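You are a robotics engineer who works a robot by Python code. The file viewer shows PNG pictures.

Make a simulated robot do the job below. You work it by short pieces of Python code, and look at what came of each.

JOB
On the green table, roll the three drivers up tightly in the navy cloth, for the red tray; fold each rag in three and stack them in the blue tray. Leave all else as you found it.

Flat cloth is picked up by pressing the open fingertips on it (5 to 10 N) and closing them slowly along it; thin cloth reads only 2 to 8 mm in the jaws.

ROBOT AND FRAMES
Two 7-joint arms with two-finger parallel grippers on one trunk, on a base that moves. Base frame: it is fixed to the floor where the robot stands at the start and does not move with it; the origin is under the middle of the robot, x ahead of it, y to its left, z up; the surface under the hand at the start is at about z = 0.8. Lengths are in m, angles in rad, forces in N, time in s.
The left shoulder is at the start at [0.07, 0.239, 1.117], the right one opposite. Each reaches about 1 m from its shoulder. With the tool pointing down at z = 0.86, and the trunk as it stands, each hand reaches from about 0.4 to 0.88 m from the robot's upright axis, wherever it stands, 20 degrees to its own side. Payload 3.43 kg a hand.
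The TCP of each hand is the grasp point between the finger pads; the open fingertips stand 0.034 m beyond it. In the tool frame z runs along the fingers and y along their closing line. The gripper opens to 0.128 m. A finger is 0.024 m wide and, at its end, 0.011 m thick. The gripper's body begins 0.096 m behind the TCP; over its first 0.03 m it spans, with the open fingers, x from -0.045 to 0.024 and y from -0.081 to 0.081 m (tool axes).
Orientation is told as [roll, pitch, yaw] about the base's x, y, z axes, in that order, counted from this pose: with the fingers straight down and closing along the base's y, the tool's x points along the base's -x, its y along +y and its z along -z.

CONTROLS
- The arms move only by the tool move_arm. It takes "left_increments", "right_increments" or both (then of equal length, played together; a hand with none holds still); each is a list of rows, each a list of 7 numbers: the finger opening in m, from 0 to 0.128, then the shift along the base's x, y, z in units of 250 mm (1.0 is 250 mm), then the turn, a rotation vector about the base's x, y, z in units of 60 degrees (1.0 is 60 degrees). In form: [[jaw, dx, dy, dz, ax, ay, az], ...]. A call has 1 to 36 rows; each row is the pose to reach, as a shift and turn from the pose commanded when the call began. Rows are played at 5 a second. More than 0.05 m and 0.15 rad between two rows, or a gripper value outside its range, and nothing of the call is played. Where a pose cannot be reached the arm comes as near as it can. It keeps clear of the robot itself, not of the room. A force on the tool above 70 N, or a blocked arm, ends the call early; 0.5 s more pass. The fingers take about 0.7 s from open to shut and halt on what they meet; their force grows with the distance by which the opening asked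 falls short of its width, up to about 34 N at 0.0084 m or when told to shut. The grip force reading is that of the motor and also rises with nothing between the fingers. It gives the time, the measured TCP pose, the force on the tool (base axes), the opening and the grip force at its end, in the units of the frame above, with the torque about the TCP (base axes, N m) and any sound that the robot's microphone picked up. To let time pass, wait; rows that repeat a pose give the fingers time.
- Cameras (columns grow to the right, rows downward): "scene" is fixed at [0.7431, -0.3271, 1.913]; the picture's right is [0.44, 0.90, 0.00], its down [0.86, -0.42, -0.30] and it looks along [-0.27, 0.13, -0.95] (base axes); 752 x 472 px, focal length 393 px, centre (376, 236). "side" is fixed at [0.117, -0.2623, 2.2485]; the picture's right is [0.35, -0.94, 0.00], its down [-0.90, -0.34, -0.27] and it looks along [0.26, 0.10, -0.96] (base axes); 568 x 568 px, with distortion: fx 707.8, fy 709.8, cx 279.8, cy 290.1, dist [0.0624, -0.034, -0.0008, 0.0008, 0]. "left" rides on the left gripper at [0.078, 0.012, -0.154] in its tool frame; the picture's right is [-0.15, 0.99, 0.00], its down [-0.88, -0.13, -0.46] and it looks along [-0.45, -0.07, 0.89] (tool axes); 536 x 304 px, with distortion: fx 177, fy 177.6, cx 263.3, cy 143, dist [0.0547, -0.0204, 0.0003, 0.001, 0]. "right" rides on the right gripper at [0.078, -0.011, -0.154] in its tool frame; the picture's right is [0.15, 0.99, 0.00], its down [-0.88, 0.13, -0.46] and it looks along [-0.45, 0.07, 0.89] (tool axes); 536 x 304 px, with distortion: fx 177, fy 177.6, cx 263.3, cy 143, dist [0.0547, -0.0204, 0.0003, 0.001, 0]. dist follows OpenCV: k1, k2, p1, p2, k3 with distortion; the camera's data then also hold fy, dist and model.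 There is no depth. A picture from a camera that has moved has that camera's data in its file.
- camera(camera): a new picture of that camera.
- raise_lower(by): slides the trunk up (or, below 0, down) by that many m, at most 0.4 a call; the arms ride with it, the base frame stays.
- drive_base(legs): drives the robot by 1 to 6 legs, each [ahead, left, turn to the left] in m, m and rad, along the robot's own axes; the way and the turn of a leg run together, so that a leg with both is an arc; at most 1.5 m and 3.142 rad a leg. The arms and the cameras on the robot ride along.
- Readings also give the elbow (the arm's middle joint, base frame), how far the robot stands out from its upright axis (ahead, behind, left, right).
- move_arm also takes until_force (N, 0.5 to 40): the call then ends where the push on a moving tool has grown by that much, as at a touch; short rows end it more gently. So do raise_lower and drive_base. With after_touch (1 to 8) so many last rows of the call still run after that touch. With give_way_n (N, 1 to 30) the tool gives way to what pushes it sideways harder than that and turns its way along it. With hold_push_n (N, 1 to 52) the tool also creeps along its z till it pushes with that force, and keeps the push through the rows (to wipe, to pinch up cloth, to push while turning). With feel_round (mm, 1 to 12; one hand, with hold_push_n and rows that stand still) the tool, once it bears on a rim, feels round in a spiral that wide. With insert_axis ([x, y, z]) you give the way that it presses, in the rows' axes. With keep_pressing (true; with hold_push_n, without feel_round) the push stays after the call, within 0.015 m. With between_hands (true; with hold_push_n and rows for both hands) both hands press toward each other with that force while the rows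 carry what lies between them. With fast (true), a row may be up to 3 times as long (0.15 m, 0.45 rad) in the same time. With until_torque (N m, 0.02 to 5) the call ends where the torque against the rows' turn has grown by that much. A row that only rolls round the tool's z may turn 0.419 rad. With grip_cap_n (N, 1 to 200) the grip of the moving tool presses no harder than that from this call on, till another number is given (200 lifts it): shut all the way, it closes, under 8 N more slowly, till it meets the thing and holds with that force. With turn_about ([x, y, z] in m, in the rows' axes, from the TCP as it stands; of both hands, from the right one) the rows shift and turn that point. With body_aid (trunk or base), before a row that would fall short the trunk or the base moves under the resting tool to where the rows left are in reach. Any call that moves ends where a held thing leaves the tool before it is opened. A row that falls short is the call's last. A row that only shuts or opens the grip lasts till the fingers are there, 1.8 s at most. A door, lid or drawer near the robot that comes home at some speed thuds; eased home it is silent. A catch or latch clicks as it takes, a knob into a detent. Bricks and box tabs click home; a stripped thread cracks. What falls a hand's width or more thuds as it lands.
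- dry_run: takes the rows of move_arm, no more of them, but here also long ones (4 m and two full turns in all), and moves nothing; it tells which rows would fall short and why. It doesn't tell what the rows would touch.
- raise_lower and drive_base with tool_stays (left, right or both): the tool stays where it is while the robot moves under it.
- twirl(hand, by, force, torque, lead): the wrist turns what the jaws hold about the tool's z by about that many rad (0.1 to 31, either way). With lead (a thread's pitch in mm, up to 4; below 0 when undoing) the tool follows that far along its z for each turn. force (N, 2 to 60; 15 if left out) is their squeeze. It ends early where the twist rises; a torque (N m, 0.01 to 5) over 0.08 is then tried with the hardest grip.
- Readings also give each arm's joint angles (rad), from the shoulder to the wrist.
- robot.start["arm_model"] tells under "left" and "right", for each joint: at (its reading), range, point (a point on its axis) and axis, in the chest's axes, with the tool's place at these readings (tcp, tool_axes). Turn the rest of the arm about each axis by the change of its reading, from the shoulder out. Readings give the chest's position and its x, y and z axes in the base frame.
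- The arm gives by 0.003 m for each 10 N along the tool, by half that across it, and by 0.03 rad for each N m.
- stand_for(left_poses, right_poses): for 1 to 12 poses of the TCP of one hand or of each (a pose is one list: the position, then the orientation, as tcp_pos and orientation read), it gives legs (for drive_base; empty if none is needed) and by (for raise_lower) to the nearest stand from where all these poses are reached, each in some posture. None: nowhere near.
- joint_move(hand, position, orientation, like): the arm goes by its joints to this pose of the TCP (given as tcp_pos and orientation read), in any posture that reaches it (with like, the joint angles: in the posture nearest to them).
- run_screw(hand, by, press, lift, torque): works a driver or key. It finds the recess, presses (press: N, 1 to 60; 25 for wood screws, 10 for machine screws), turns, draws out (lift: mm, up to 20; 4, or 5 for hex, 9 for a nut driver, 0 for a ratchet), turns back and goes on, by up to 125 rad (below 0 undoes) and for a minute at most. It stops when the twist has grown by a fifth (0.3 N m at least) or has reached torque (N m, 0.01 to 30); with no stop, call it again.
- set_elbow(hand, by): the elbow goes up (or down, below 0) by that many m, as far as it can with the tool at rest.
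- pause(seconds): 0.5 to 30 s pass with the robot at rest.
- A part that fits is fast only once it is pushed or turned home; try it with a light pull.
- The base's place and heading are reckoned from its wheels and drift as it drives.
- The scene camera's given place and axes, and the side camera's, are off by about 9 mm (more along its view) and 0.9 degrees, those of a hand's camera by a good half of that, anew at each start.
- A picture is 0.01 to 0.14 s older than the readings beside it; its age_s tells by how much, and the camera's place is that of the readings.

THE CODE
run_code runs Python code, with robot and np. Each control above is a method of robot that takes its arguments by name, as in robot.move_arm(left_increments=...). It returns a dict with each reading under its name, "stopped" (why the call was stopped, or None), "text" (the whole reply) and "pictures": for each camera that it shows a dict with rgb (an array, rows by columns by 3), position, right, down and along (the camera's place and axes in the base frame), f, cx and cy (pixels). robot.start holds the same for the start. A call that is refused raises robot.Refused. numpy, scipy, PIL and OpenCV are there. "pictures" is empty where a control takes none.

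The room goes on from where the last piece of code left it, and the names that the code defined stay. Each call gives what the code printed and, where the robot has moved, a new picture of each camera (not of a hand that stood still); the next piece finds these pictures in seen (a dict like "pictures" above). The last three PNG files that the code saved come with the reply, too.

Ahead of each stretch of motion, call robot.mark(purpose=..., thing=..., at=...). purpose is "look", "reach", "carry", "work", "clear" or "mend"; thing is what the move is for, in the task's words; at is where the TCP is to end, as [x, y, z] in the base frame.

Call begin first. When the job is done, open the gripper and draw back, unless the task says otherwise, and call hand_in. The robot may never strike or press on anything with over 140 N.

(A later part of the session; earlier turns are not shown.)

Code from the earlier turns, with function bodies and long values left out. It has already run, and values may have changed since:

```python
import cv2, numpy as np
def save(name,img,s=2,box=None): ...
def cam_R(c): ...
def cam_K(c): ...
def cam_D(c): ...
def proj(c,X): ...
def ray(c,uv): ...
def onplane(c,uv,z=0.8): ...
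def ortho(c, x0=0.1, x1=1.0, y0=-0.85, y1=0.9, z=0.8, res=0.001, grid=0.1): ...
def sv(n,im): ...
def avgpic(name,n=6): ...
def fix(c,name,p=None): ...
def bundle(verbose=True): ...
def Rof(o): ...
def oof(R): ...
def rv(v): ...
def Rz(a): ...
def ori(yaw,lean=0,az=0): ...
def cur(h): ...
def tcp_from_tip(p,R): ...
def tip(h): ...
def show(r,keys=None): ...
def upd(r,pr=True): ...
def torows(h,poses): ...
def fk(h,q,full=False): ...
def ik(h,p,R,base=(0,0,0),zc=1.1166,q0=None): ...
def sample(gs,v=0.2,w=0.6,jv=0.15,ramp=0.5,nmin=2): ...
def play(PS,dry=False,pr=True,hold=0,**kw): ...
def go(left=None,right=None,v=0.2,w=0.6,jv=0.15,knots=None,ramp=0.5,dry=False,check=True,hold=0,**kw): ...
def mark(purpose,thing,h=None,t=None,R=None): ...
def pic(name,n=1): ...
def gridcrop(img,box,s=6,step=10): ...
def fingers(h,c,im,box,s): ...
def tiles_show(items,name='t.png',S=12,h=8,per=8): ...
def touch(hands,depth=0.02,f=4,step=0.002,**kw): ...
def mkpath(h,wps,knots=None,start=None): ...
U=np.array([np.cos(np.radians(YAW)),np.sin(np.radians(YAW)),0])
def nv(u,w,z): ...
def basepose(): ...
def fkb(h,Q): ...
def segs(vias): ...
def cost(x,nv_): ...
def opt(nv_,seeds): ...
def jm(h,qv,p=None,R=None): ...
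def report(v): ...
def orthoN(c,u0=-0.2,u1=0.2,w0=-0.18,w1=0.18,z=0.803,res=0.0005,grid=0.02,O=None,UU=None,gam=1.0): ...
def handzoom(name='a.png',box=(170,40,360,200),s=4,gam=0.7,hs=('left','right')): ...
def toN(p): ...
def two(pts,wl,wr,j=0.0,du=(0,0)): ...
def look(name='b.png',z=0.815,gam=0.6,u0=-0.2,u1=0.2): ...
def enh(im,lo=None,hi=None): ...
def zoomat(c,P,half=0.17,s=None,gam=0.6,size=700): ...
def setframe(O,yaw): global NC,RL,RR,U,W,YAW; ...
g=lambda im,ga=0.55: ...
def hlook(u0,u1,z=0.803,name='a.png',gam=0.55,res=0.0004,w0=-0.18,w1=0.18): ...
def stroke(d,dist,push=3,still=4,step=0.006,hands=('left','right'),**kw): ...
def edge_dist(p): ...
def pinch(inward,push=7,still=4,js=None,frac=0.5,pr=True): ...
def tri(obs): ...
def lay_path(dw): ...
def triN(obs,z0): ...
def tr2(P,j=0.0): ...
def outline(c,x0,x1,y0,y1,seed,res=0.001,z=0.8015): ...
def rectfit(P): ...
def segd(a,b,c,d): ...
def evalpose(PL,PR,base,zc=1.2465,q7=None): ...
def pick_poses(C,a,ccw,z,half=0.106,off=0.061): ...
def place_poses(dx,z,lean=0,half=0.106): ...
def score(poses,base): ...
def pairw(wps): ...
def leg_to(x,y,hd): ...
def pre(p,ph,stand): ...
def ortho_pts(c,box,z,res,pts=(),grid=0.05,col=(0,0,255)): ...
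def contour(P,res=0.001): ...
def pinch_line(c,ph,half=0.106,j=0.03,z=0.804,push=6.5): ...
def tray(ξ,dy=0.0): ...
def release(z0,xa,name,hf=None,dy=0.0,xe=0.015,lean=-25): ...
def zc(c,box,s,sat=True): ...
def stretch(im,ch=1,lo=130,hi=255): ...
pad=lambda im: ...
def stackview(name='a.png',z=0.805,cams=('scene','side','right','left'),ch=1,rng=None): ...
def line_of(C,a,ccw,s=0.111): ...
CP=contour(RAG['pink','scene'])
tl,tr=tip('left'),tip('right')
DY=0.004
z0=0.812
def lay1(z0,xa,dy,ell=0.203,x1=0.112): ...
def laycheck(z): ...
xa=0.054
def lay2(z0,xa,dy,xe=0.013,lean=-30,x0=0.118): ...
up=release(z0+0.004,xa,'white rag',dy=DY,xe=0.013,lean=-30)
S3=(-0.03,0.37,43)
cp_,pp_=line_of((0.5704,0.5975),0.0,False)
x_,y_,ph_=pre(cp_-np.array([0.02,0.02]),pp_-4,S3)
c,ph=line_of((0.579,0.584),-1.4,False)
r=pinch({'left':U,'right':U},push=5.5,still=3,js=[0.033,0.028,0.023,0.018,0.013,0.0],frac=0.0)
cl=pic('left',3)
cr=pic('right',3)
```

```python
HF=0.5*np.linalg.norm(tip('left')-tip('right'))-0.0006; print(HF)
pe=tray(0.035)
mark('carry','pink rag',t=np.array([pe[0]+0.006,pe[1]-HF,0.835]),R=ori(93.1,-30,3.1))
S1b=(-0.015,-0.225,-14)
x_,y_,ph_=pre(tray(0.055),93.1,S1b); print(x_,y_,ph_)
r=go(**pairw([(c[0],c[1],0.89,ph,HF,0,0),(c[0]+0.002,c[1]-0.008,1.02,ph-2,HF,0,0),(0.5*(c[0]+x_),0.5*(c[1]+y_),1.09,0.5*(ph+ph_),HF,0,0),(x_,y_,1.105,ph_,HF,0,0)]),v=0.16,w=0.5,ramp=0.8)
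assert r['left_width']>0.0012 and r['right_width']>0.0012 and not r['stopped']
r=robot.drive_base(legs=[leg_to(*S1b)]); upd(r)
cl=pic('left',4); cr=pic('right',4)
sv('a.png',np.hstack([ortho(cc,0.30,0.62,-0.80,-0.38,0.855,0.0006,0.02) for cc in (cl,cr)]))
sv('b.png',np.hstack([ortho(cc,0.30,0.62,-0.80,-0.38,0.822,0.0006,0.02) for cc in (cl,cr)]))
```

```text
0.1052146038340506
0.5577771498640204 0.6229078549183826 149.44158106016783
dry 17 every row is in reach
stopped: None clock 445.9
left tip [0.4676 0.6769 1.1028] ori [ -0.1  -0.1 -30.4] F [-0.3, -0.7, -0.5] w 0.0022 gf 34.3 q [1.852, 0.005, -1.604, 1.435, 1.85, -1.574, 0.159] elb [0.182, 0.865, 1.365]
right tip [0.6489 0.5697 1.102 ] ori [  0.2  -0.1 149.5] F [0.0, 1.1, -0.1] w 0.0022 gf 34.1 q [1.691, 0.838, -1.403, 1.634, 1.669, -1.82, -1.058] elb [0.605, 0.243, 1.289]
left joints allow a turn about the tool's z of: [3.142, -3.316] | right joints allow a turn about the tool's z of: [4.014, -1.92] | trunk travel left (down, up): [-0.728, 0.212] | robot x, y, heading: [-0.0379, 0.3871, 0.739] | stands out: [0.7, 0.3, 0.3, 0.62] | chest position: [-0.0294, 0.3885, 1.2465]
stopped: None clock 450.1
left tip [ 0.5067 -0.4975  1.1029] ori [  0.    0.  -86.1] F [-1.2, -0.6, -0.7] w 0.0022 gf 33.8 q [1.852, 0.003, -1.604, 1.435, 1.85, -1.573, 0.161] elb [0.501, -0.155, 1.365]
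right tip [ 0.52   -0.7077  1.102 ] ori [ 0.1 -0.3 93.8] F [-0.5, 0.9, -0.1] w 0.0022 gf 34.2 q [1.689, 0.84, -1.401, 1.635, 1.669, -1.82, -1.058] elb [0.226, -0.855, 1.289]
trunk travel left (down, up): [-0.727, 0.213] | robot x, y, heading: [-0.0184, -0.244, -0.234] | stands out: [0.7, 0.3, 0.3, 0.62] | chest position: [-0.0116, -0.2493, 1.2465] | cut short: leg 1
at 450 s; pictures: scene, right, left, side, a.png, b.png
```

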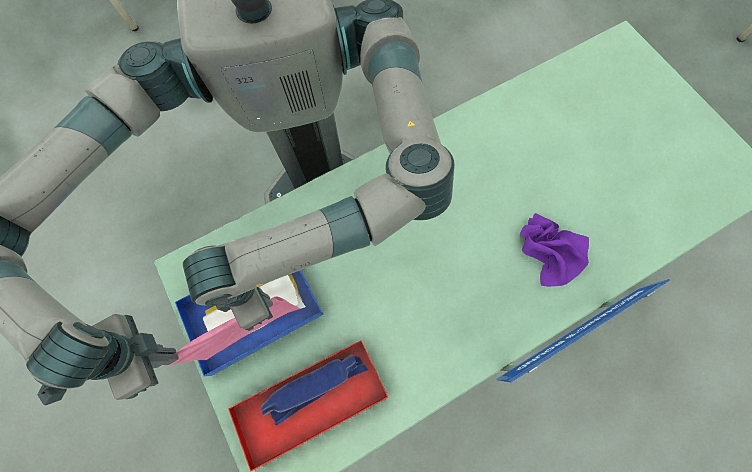

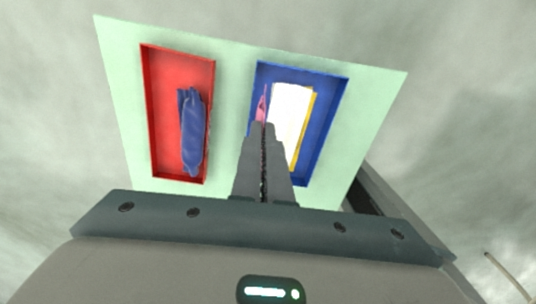

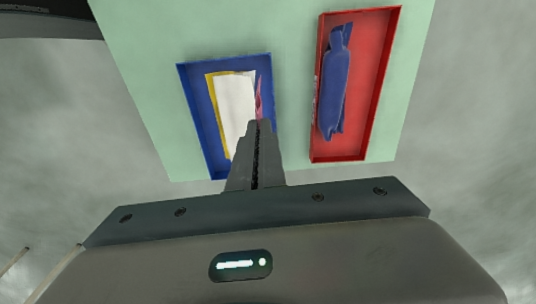

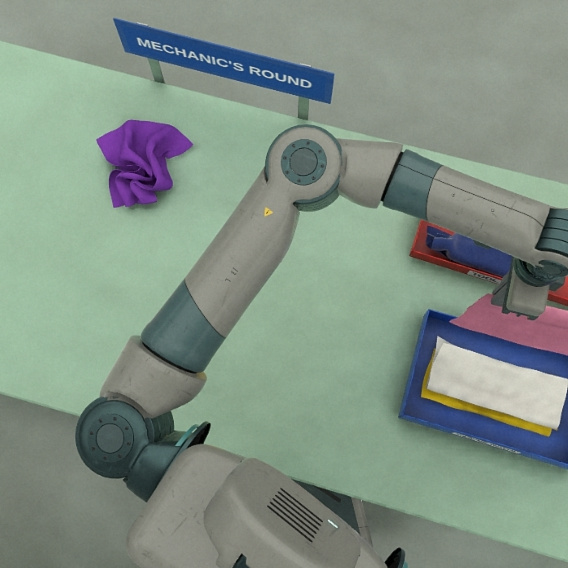

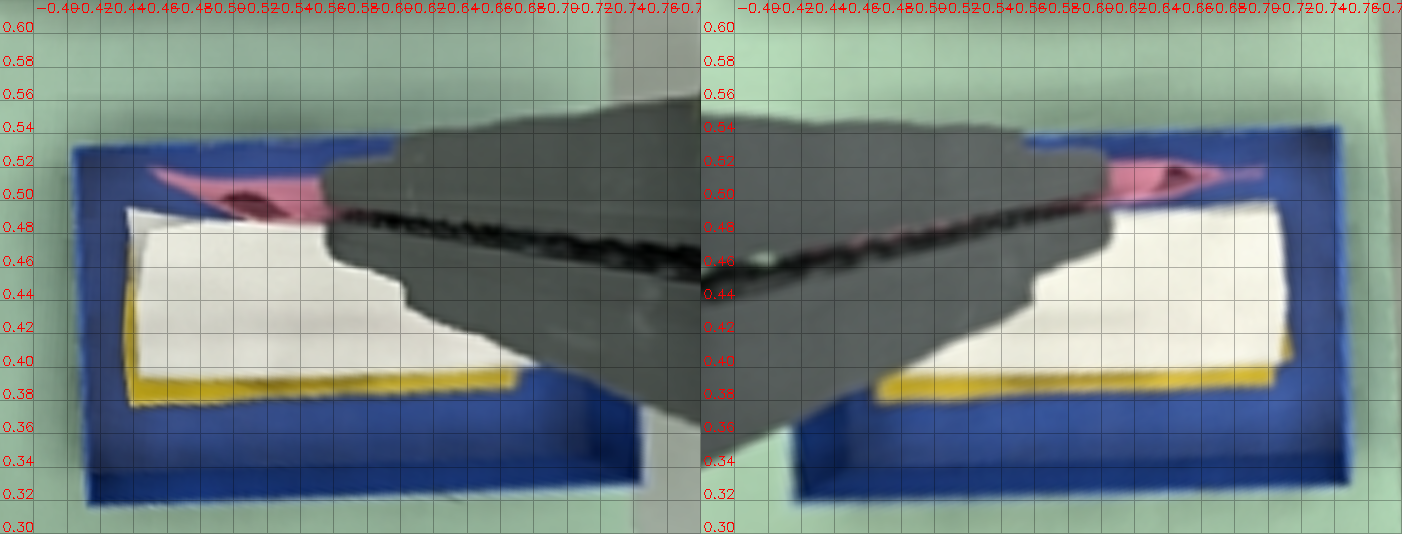

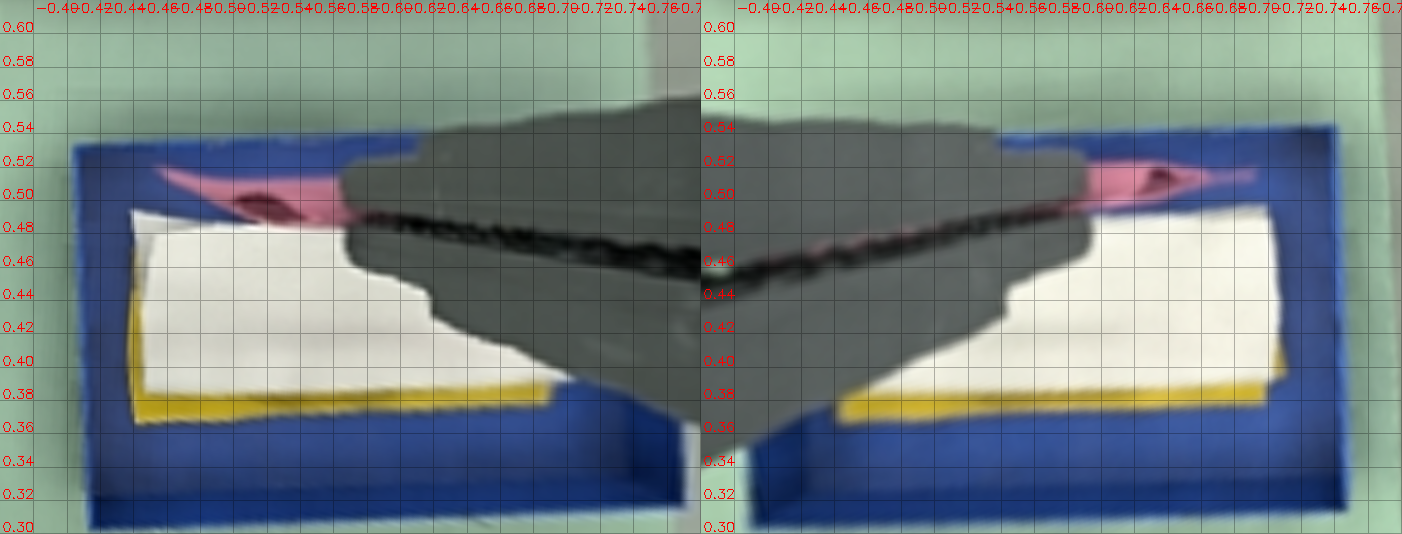

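```python
TC=np.array([0.4305,-0.597]); TY=2.1; DY=0.005; xa=0.043; z0=0.823
mark('work','pink rag',t=np.array([*(tray(0.038,DY-HF)),0.837]),R=ori(92,-30,2))
go(**lay1(z0,xa,DY,ell=0.201),v=0.085)
def laycheck(z):
    sv('a.png',np.hstack([ortho(pic(n,4),0.30,0.58,-0.79,-0.41,z,0.0006,0.02) for n in ('left','right')]))
    sv('b.png',np.hstack([ortho(pic(n,4),0.32,0.60,-0.78,-0.40,z,0.0006,0.02) for n in ('scene','side')]))
laycheck(0.825)
```

```text
dry 17 every row is in reach
stopped: None clock 454.1
left tip [ 0.3575 -0.4884  0.9287] ori [  0.1  -0.1 -87.8] F [-0.8, -0.5, -0.1] w 0.0022 gf 34.1 q [1.662, -0.082, -1.784, 1.841, 1.595, -1.333, 0.613] elb [0.504, -0.192, 1.279]
right tip [ 0.3655 -0.6986  0.9288] ori [ 0.1 -0.2 92.4] F [0.3, 1.3, 0.2] w 0.0022 gf 34.1 q [1.401, 1.162, -1.501, 2.178, 1.468, -1.538, -0.831] elb [0.101, -0.91, 1.216]
left joints allow a turn about the tool's z of: [3.491, -2.443] | right joints allow a turn about the tool's z of: [3.84, -2.094] | trunk travel left (down, up): [-0.727, 0.213] | robot x, y, heading: [-0.0184, -0.244, -0.232] | stands out: [0.57, 0.3, 0.3, 0.7] | chest position: [-0.0121, -0.2487, 1.2465]
at 454 s; pictures: scene, right, left, side, a.png, b.png
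```

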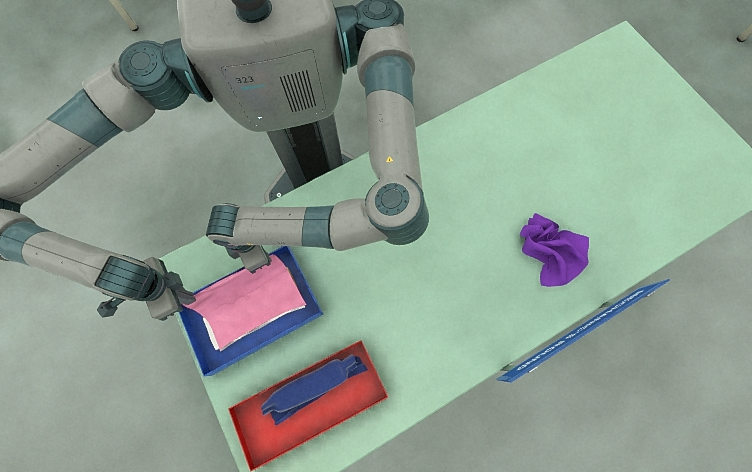

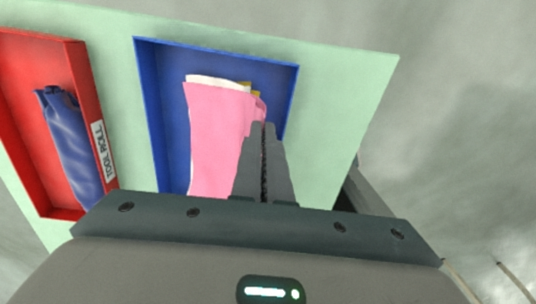

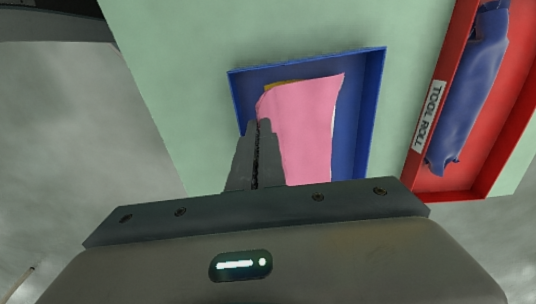

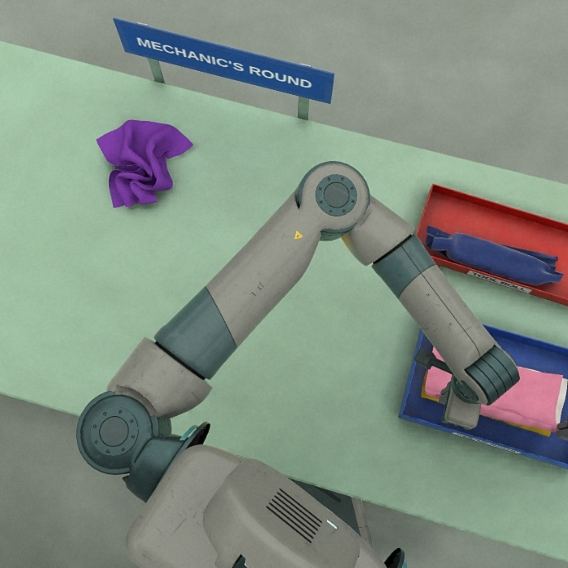

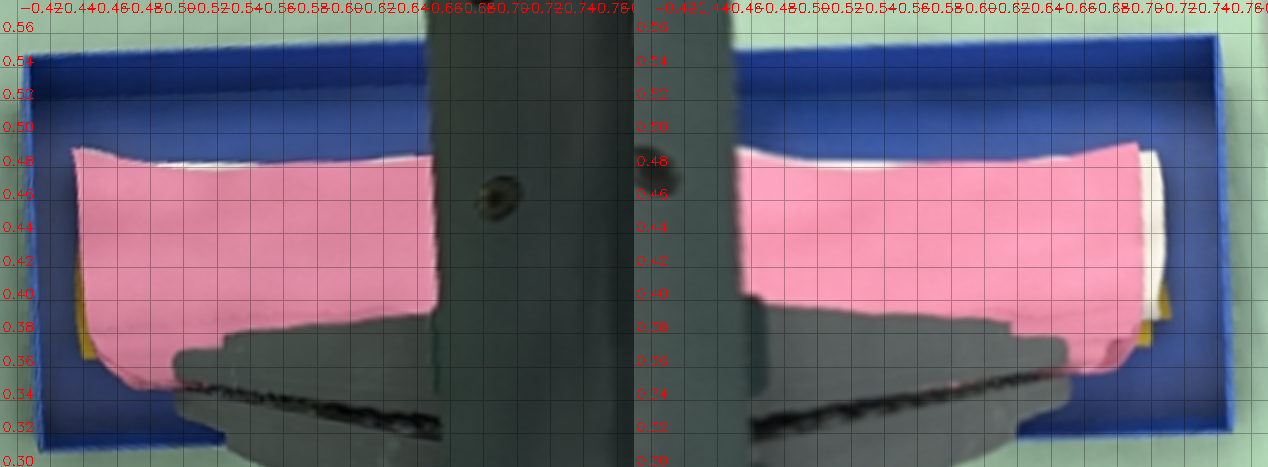

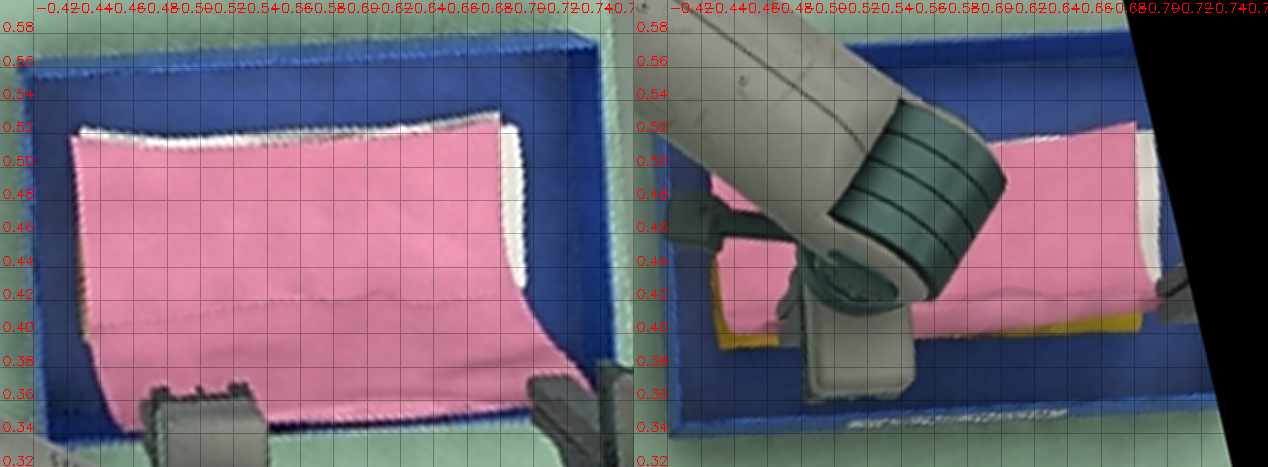

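```python
xa=0.053
go(**lay2(z0+0.003,xa,DY,xe=0.0145,x0=0.119),v=0.07,w=0.35)
laycheck(0.832)
```

```text
dry 15 every row is in reach
stopped: None clock 457.6
left tip [ 0.4655 -0.4852  0.8399] ori [-30.   -0.1 -87.8] F [-0.2, -0.9, -0.7] w 0.0022 gf 33.8 q [1.346, -0.005, -1.682, 1.122, 1.929, -1.468, -0.222] elb [0.505, -0.159, 1.148]
right tip [ 0.473  -0.6951  0.8391] ori [29.6  0.6 91.9] F [0.3, 0.4, 0.5] w 0.0022 gf 33.7 q [1.344, 0.621, -1.634, 1.271, 1.635, -1.808, -1.164] elb [0.292, -0.794, 1.162]
left joints allow a turn about the tool's z of: [2.793, -3.665] | right joints allow a turn about the tool's z of: [4.189, -1.745] | trunk travel left (down, up): [-0.727, 0.213] | robot x, y, heading: [-0.0184, -0.244, -0.232] | stands out: [0.78, 0.3, 0.3, 0.54] | chest position: [-0.0104, -0.248, 1.2466]
at 458 s; pictures: scene, right, left, side, a.png, b.png
```

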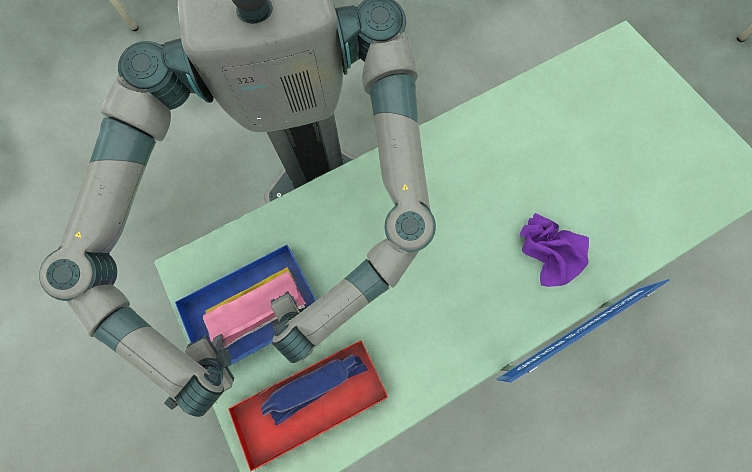

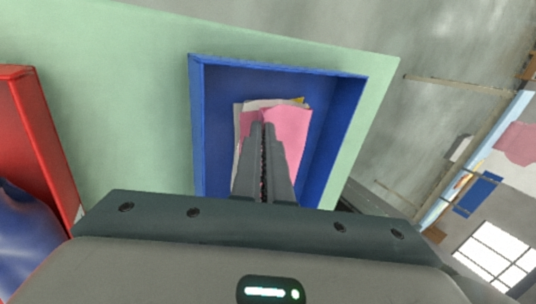

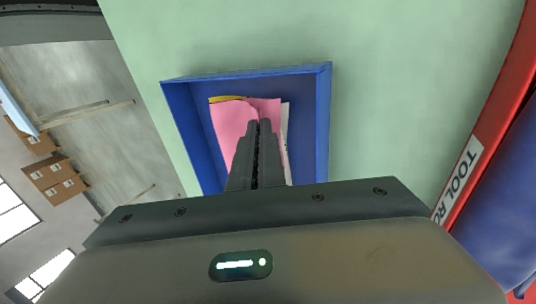

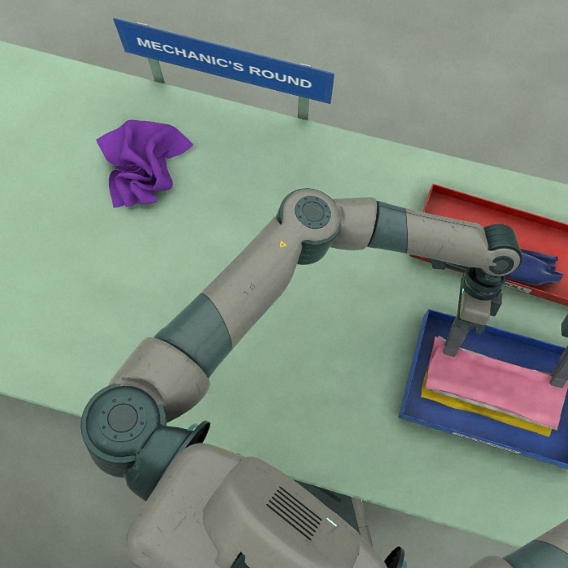

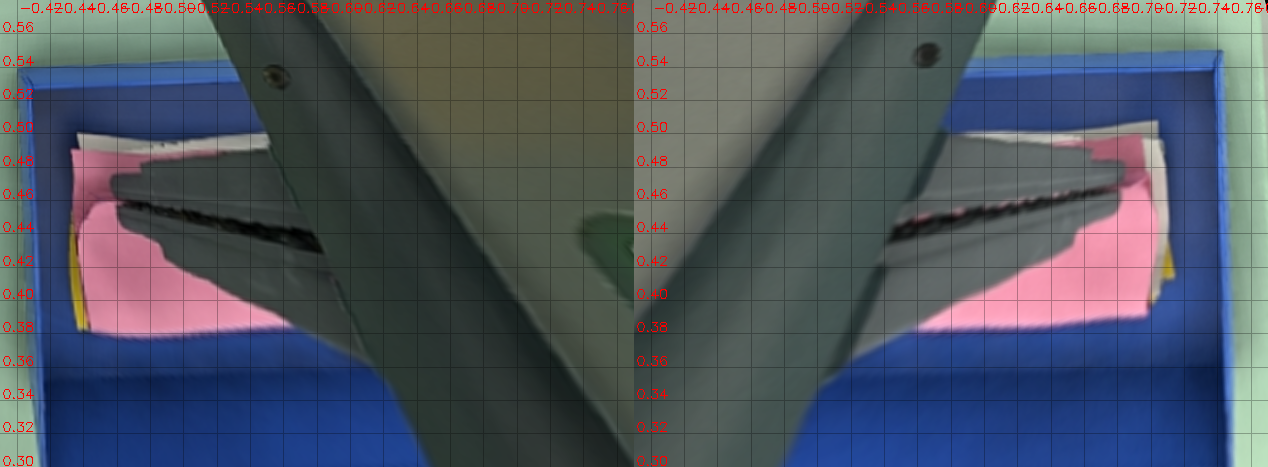

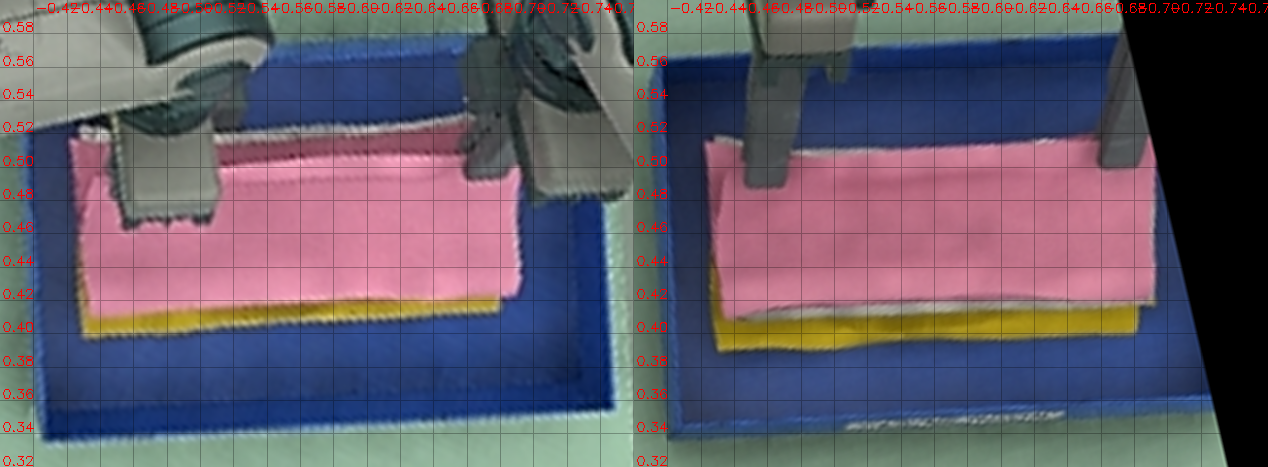

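```python
cs=pic('scene',8); cd=pic('side',8)
for a,b in [((669,281),(114,19)),((499,380),(333,73))]:
    print(tri([(cs,a),(cd,b)]))
sv('a.png',np.hstack([g(ortho(c,0.52,0.92,0.10,0.46,0.805,0.00045,0.02)) for c in (cs,cd)]))
```

```text
(array([0.8786, 0.3763, 0.9917]), [array([-0.5, -0. ]), array([-0.3, -0.4])])
(array([ 0.8935, -0.0957,  1.0145]), [array([ 5.4, -1.4]), array([4.9, 3.6])])
at 458 s; pictures: a.png
```

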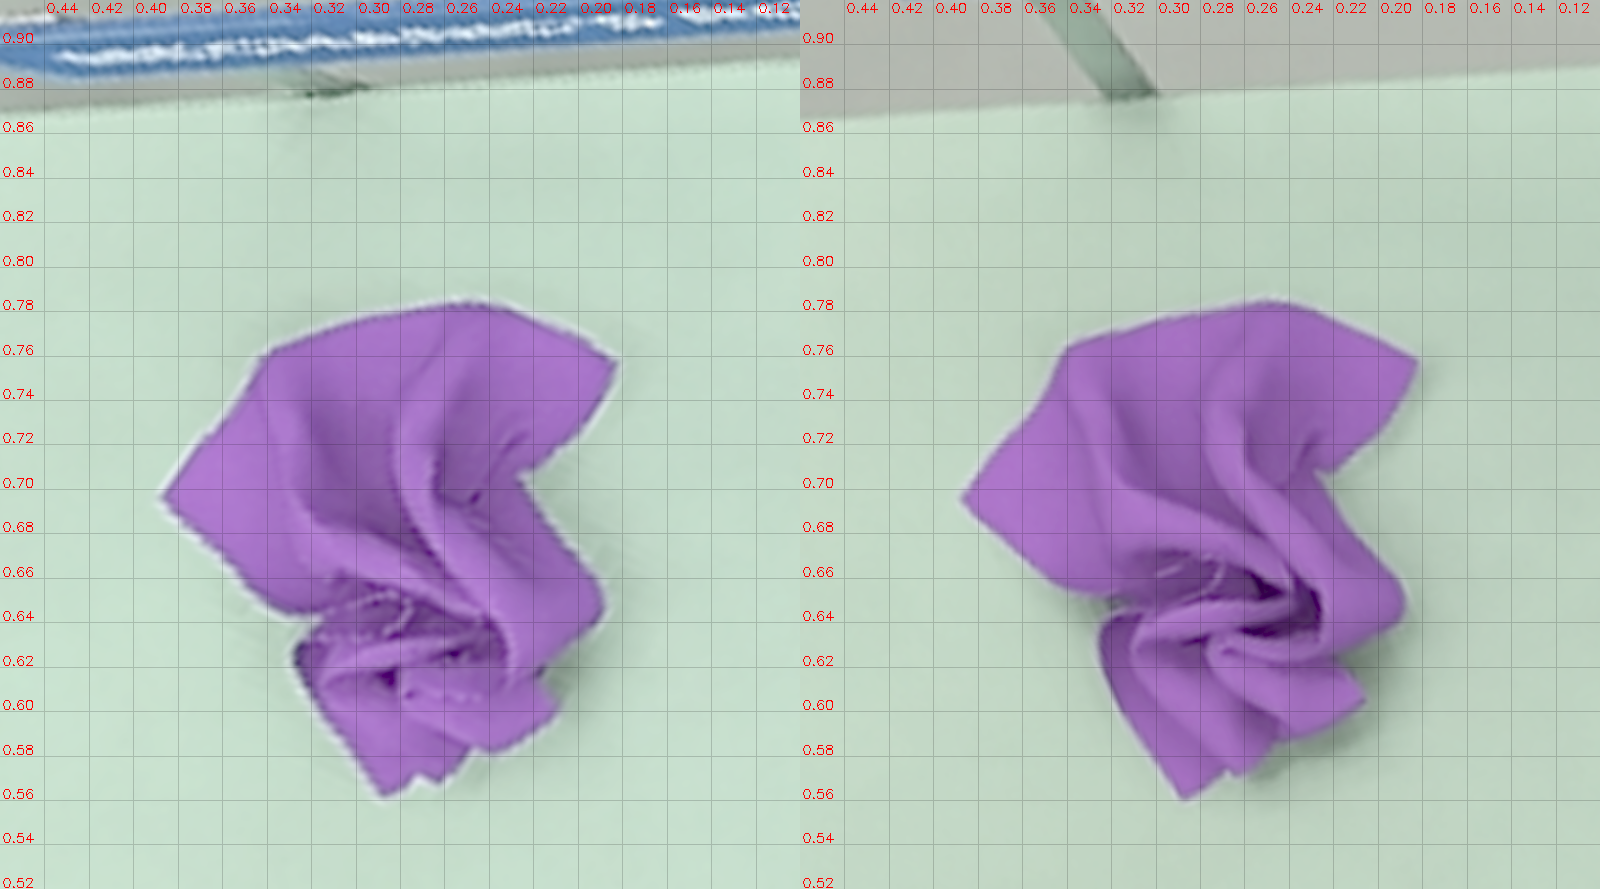

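```python
up=release(z0+0.005,xa,'pink rag',dy=DY,xe=0.0145,lean=-30)
S4=(-0.02,0.26,0)
x_,y_,ph_=pre((0.62,0.27),108,S4); print(x_,y_,ph_)
mark('reach','purple rag',t=np.array([0.706,0.361,0.804]),R=ori(-35))
go(**pairw([up[0],(*tray(xa+0.005,DY),0.91,94,0.108,-10,0.026),(x_,y_,0.94,ph_,0.125,0,0.026)]),v=0.18,w=0.6)
r=robot.drive_base(legs=[leg_to(*S4)]); upd(r)
cl=pic('left',6); cr=pic('right',6)
PA,PB=np.array([0.696,0.388]),np.array([0.757,0.183]); PP=[PA,PB,(0.561,0.287),(0.784,0.25),(0.762,0.341)]
sv('a.png',np.hstack([ortho_pts(cc,(0.50,0.86,0.10,0.46),0.802,0.00045,PP,0.02,(255,255,0)) for cc in (cl,cr)]))
stackview('b.png',z=0.835,cams=('scene','side'))
```

```text
0.6067526794660063 -0.3814195304768314 94.7073791529649
dry 14 every row is in reach
stopped: None clock 463.1
left tip [ 0.5965 -0.2578  0.9407] ori [  0.    0.3 -85.7] F [-1.0, 0.7, -0.4] w 0.0263 gf 0.1 q [1.689, 0.529, -1.831, 1.784, 1.625, -1.358, -0.026] elb [0.525, 0.066, 1.284]
right tip [ 0.6174 -0.5065  0.9398] ori [-0.1  0.2 94.2] F [-0.1, 0.2, 0.2] w 0.0252 gf 0.2 q [1.48, 0.414, -1.513, 1.464, 1.477, -1.581, -0.831] elb [0.356, -0.726, 1.212]
left joints allow a turn about the tool's z of: [2.967, -2.967] | right joints allow a turn about the tool's z of: [3.84, -2.094] | trunk travel left (down, up): [-0.727, 0.213] | robot x, y, heading: [-0.0184, -0.244, -0.232] | stands out: [0.75, 0.3, 0.5, 0.46] | chest position: [-0.0101, -0.2463, 1.2468]
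stopped: None clock 466.3
left tip [0.5843 0.3981 0.9408] ori [  0.    0.4 -72.5] F [-1.3, -0.5, -0.1] w 0.0263 gf 0.1 q [1.689, 0.529, -1.831, 1.784, 1.625, -1.358, -0.026] elb [0.441, 0.699, 1.284]
right tip [0.661  0.1602 0.9398] ori [ -0.1   0.2 107.3] F [0.1, 0.6, 0.2] w 0.0252 gf 0.2 q [1.48, 0.415, -1.513, 1.466, 1.478, -1.583, -0.829] elb [0.457, -0.112, 1.212]
trunk travel left (down, up): [-0.727, 0.213] | robot x, y, heading: [-0.0154, 0.2733, -0.003] | stands out: [0.74, 0.3, 0.5, 0.46] | chest position: [-0.0088, 0.2707, 1.2467]
at 466 s; pictures: scene, right, left, side, a.png, b.png
```

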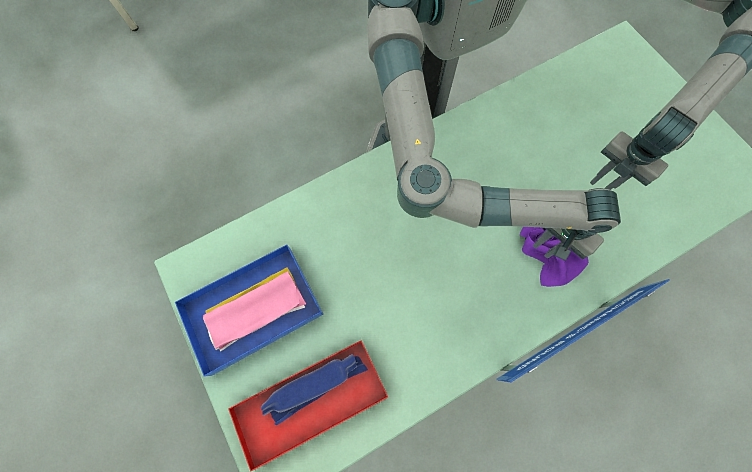

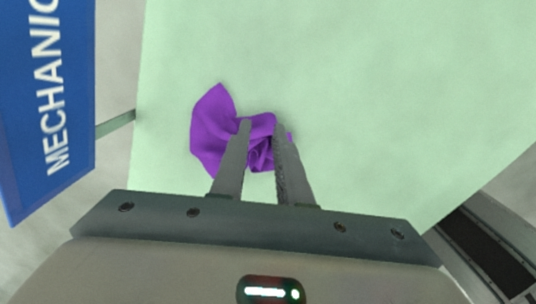

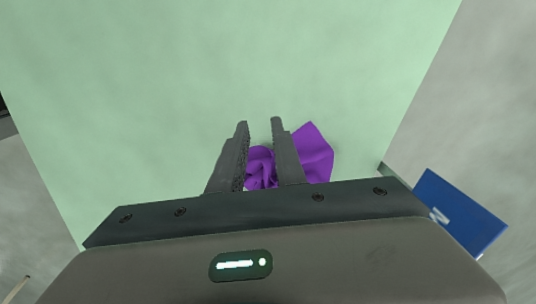

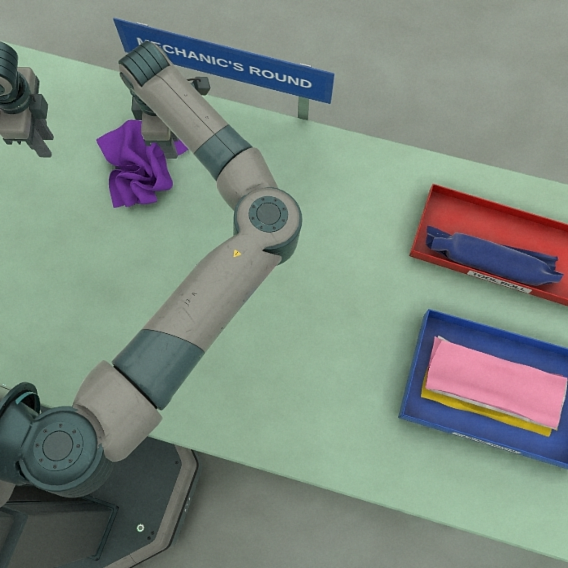

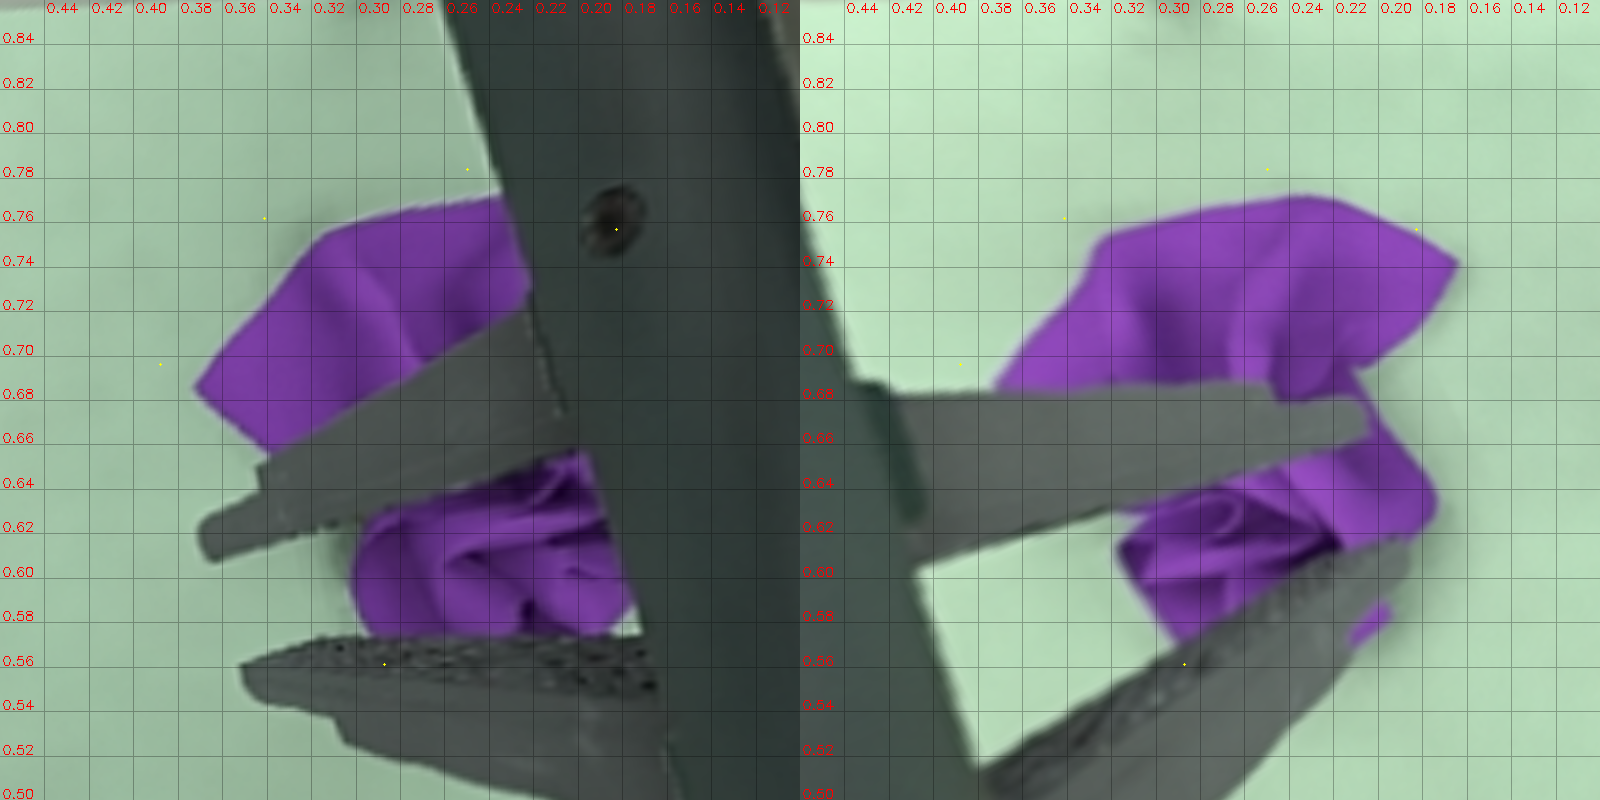

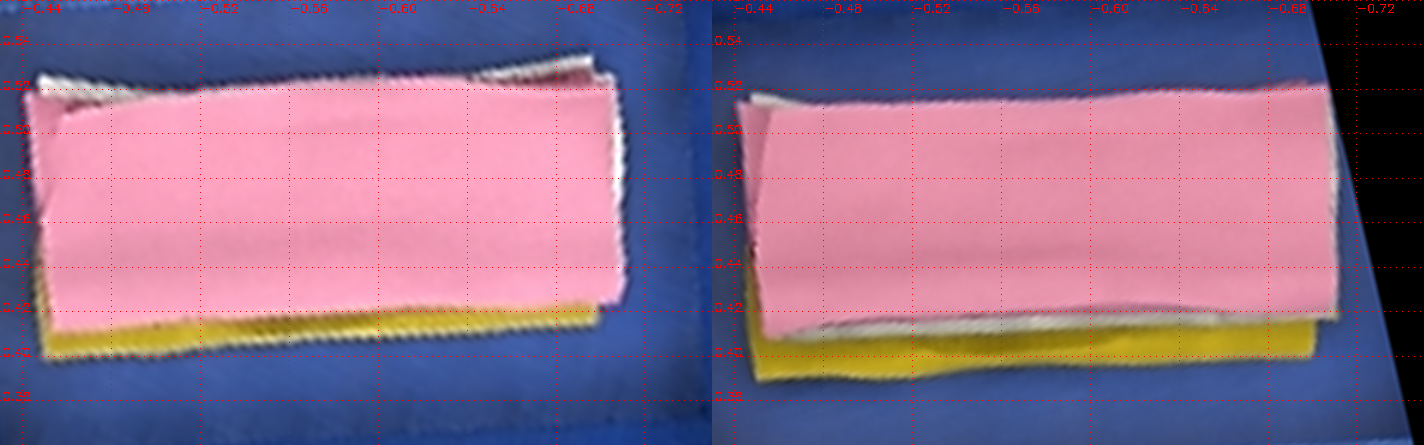

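```python
RA=ori(-37); pA=np.array([0.6944,0.3432]); nA=np.array([-0.60,-0.80,0]); RB=ori(65); pB=np.array([0.7366,0.1952]); nB=np.array([-0.907,0.42,0])
P3=lambda p,z: np.array([p[0],p[1],z])
mark('reach','purple rag',t=P3(pA,0.804),R=RA)
go(left=[(np.array([0.675,0.36,0.87]),ori(-46),0.026),(P3(pA,0.828),RA,0.026)],right=[(np.array([0.70,0.14,0.89]),ori(88),0.026),(np.array([0.72,0.135,0.86]),ori(78),0.026)],v=0.14,w=0.5)
cl=pic('left',6); cr=pic('right',6)
sv('a.png',np.hstack([ortho_pts(cl,(0.62,0.78,0.26,0.42),0.802,0.0002,[pA],0.01,(255,255,0)),ortho_pts(cr,(0.66,0.82,0.12,0.28),0.802,0.0002,[pB],0.01,(255,255,0))]))
```

```text
dry 9 every row is in reach
stopped: None clock 468.6
left tip [0.6941 0.3447 0.8275] ori [ -0.2   0.2 -37.2] F [-1.1, 0.2, -0.2] w 0.0263 gf 0.1 q [1.478, 0.255, -1.845, 1.192, 1.595, -1.26, 0.3] elb [0.476, 0.587, 1.203]
right tip [0.72   0.1361 0.8598] ori [ 0.   0.4 77.9] F [-0.3, 0.3, 0.2] w 0.0252 gf 0.0 q [1.37, 0.342, -1.517, 1.152, 1.396, -1.484, -0.552] elb [0.46, -0.082, 1.169]
left joints allow a turn about the tool's z of: [3.142, -2.618] | right joints allow a turn about the tool's z of: [3.665, -2.443] | trunk travel left (down, up): [-0.727, 0.213] | robot x, y, heading: [-0.0155, 0.2737, -0.003] | stands out: [0.8, 0.3, 0.4, 0.43] | chest position: [-0.0084, 0.2724, 1.2504]
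Traceback (most recent call last):
  File "code136", line 6, in <module>
    sv('a.png',np.hstack([ortho_pts(cl,(0.62,0.78,0.26,0.42),0.802,0.0002,[pA],0.01,(255,255,0)),ortho_pts(cr,(0.66,0.82,0.12,0.28),0.802,0.0002,[pB],0.01,(255,255,0))]))
               ~~~~~~~~~^^^^^^^^^^^^^^^^^^^^^^^^^^^^^^^^^^^^^^^^^^^^^^^^^^^^^^^^^^^^^^^^^^^^^^^^^^^^^^^^^^^^^^^^^^^^^^^^^^^^^^^^^^^^^^^^^^^^^^^^^^^^^^^^^^^^^^^^^^^^^^^^^
ValueError: all the input array dimensions except for the concatenation axis must match exactly, but along dimension 0, the array at index 0 has size 801 and the array at index 1 has size 800
at 469 s; pictures: scene, right, left, side
```

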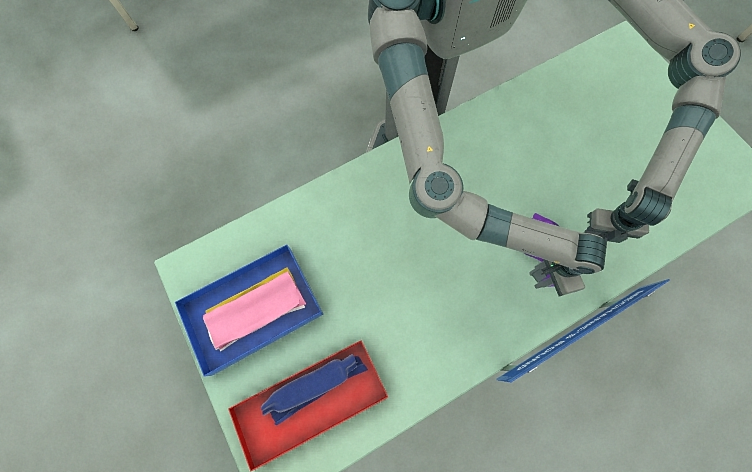

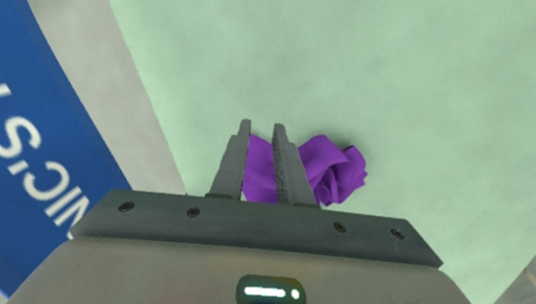

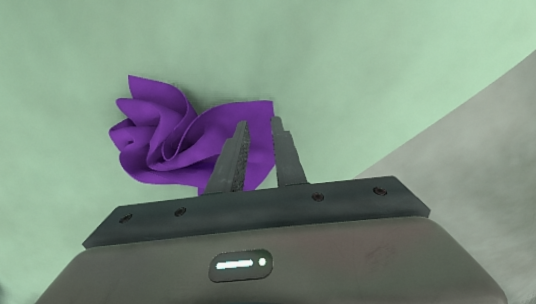

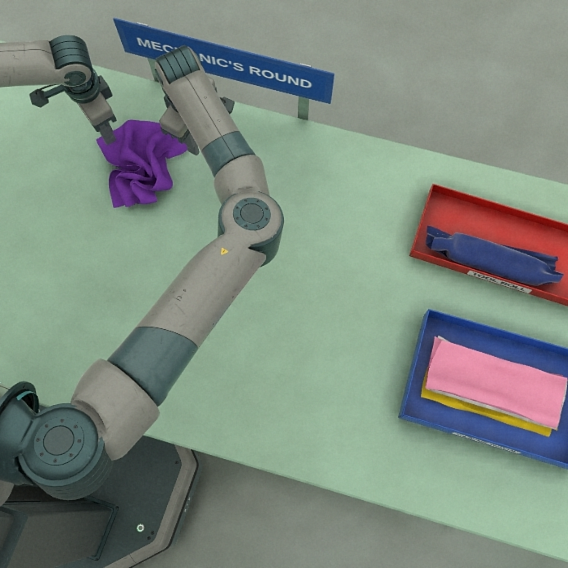

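```python
def prints(c,p,R,j,half=0.06,z=0.802,res=0.00018):
    box=(p[0]-half,p[0]+half,p[1]-half,p[1]+half); im=np.ascontiguousarray(g(ortho(c,*box,z,res,0.01)))
    for s in (1,-1):
        Q=[np.array([p[0],p[1],0])+R[:,1]*s*(j/2+b)+R[:,0]*a for a,b in ((-.012,0),(.012,0),(.012,.011),(-.012,.011))]
        cv2.polylines(im,[np.array([[(box[3]-q[1])/res,(box[1]-q[0])/res] for q in Q]).round().astype(np.int32)],True,(255,255,0),1)
    return im[:660,:660]
sv('a.png',np.hstack([prints(cl,pA,RA,0.026),prints(cr,pB,RB,0.026)]))
```

```text
at 469 s; pictures: a.png
```

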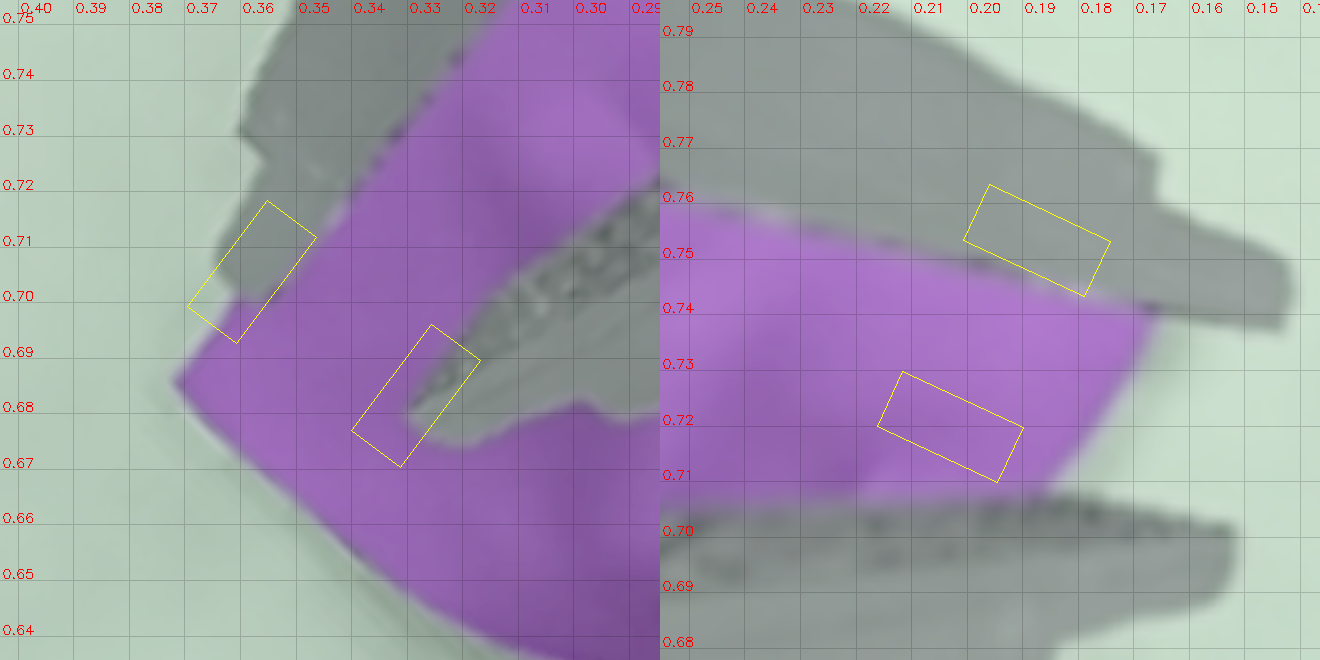

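```python
go(left=[(P3(pA+nA[:2]*0.001,0.804),RA,0.026)],v=0.08,pr=False,check=False)
r=pinch({'left':nA},push=6,still=3,js=[0.022,0.018,0.013,0.0],frac=0.5)
assert r['left_width']>0.0012
tl=tip('left'); print(tl)
go(left=[(tl+np.array([0.003,0.006,0.014]),ori(-48),0.0),(np.array([0.70,0.362,0.828]),ori(-70),0.0)],right=[(np.array([0.727,0.16,0.85]),ori(73),0.026),(P3(pB,0.826),RB,0.026)],v=0.08,w=0.45)
cl=pic('left',6); cr=pic('right',6)
sv('a.png',np.hstack([prints(cl,tip('left')[:2],ori(-70),0.002,z=0.825),prints(cr,pB,RB,0.026)]))
```

```text
stopped: None clock 472.0
left tip [0.6881 0.3337 0.8016] ori [  0.5  -0.3 -36.8] F [-0.4, 1.7, 6.1] w 0.0 gf 26.2 q [1.438, 0.232, -1.85, 1.187, 1.55, -1.232, 0.34] elb [0.476, 0.578, 1.186]
right tip [0.7197 0.1365 0.8605] ori [ 0.   0.3 77.9] F [0.0, 0.4, 0.3] w 0.0252 gf 0.1 q [1.37, 0.34, -1.517, 1.152, 1.396, -1.484, -0.552] elb [0.46, -0.081, 1.17]
left joints allow a turn about the tool's z of: [3.316, -2.618] | trunk travel left (down, up): [-0.727, 0.213] | robot x, y, heading: [-0.0155, 0.2737, -0.003] | stands out: [0.8, 0.3, 0.39, 0.43] | chest position: [-0.0092, 0.2724, 1.2504]
Traceback (most recent call last):
  File "code138", line 3, in <module>
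    assert r['left_width']>0.0012
           ^^^^^^^^^^^^^^^^^^^^^^
AssertionError
at 472 s; pictures: scene, left, side
```

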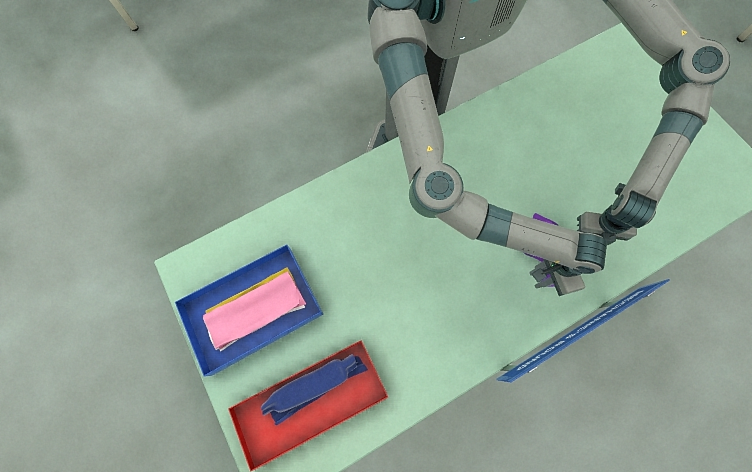

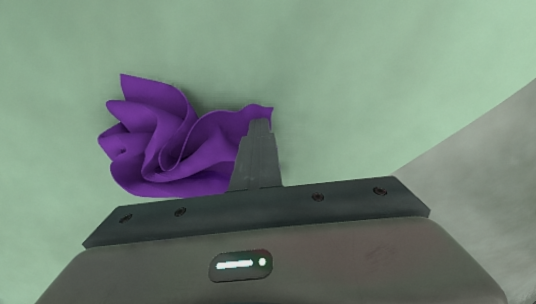

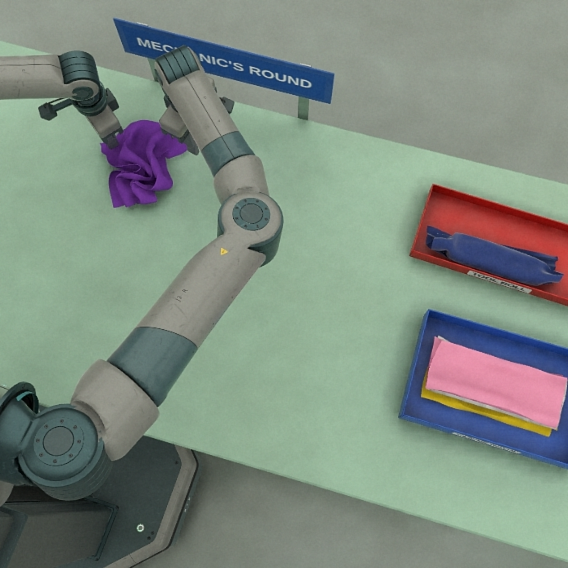

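```python
A0=g(zc(pic('left',5),(200,80,330,190),6))
mark('mend','purple rag',t=P3(pA,0.804),R=RA)
tl=tip('left')
go(left=[(tl+np.array([0,0,0.008]),RA,0.0),(tl+np.array([0.002,0.003,0.018]),RA,0.04)],v=0.05,knots=[0,0.4,1],check=False,pr=False)
cl=pic('left',6)
sv('a.png',np.hstack([A0,g(zc(cl,(200,80,330,190),6)),prints(cl,tip('left')[:2],RA,0.04)]))
print(tip('left'))
```

```text
[0.6894 0.3363 0.8165]
at 473 s; pictures: scene, left, side
```

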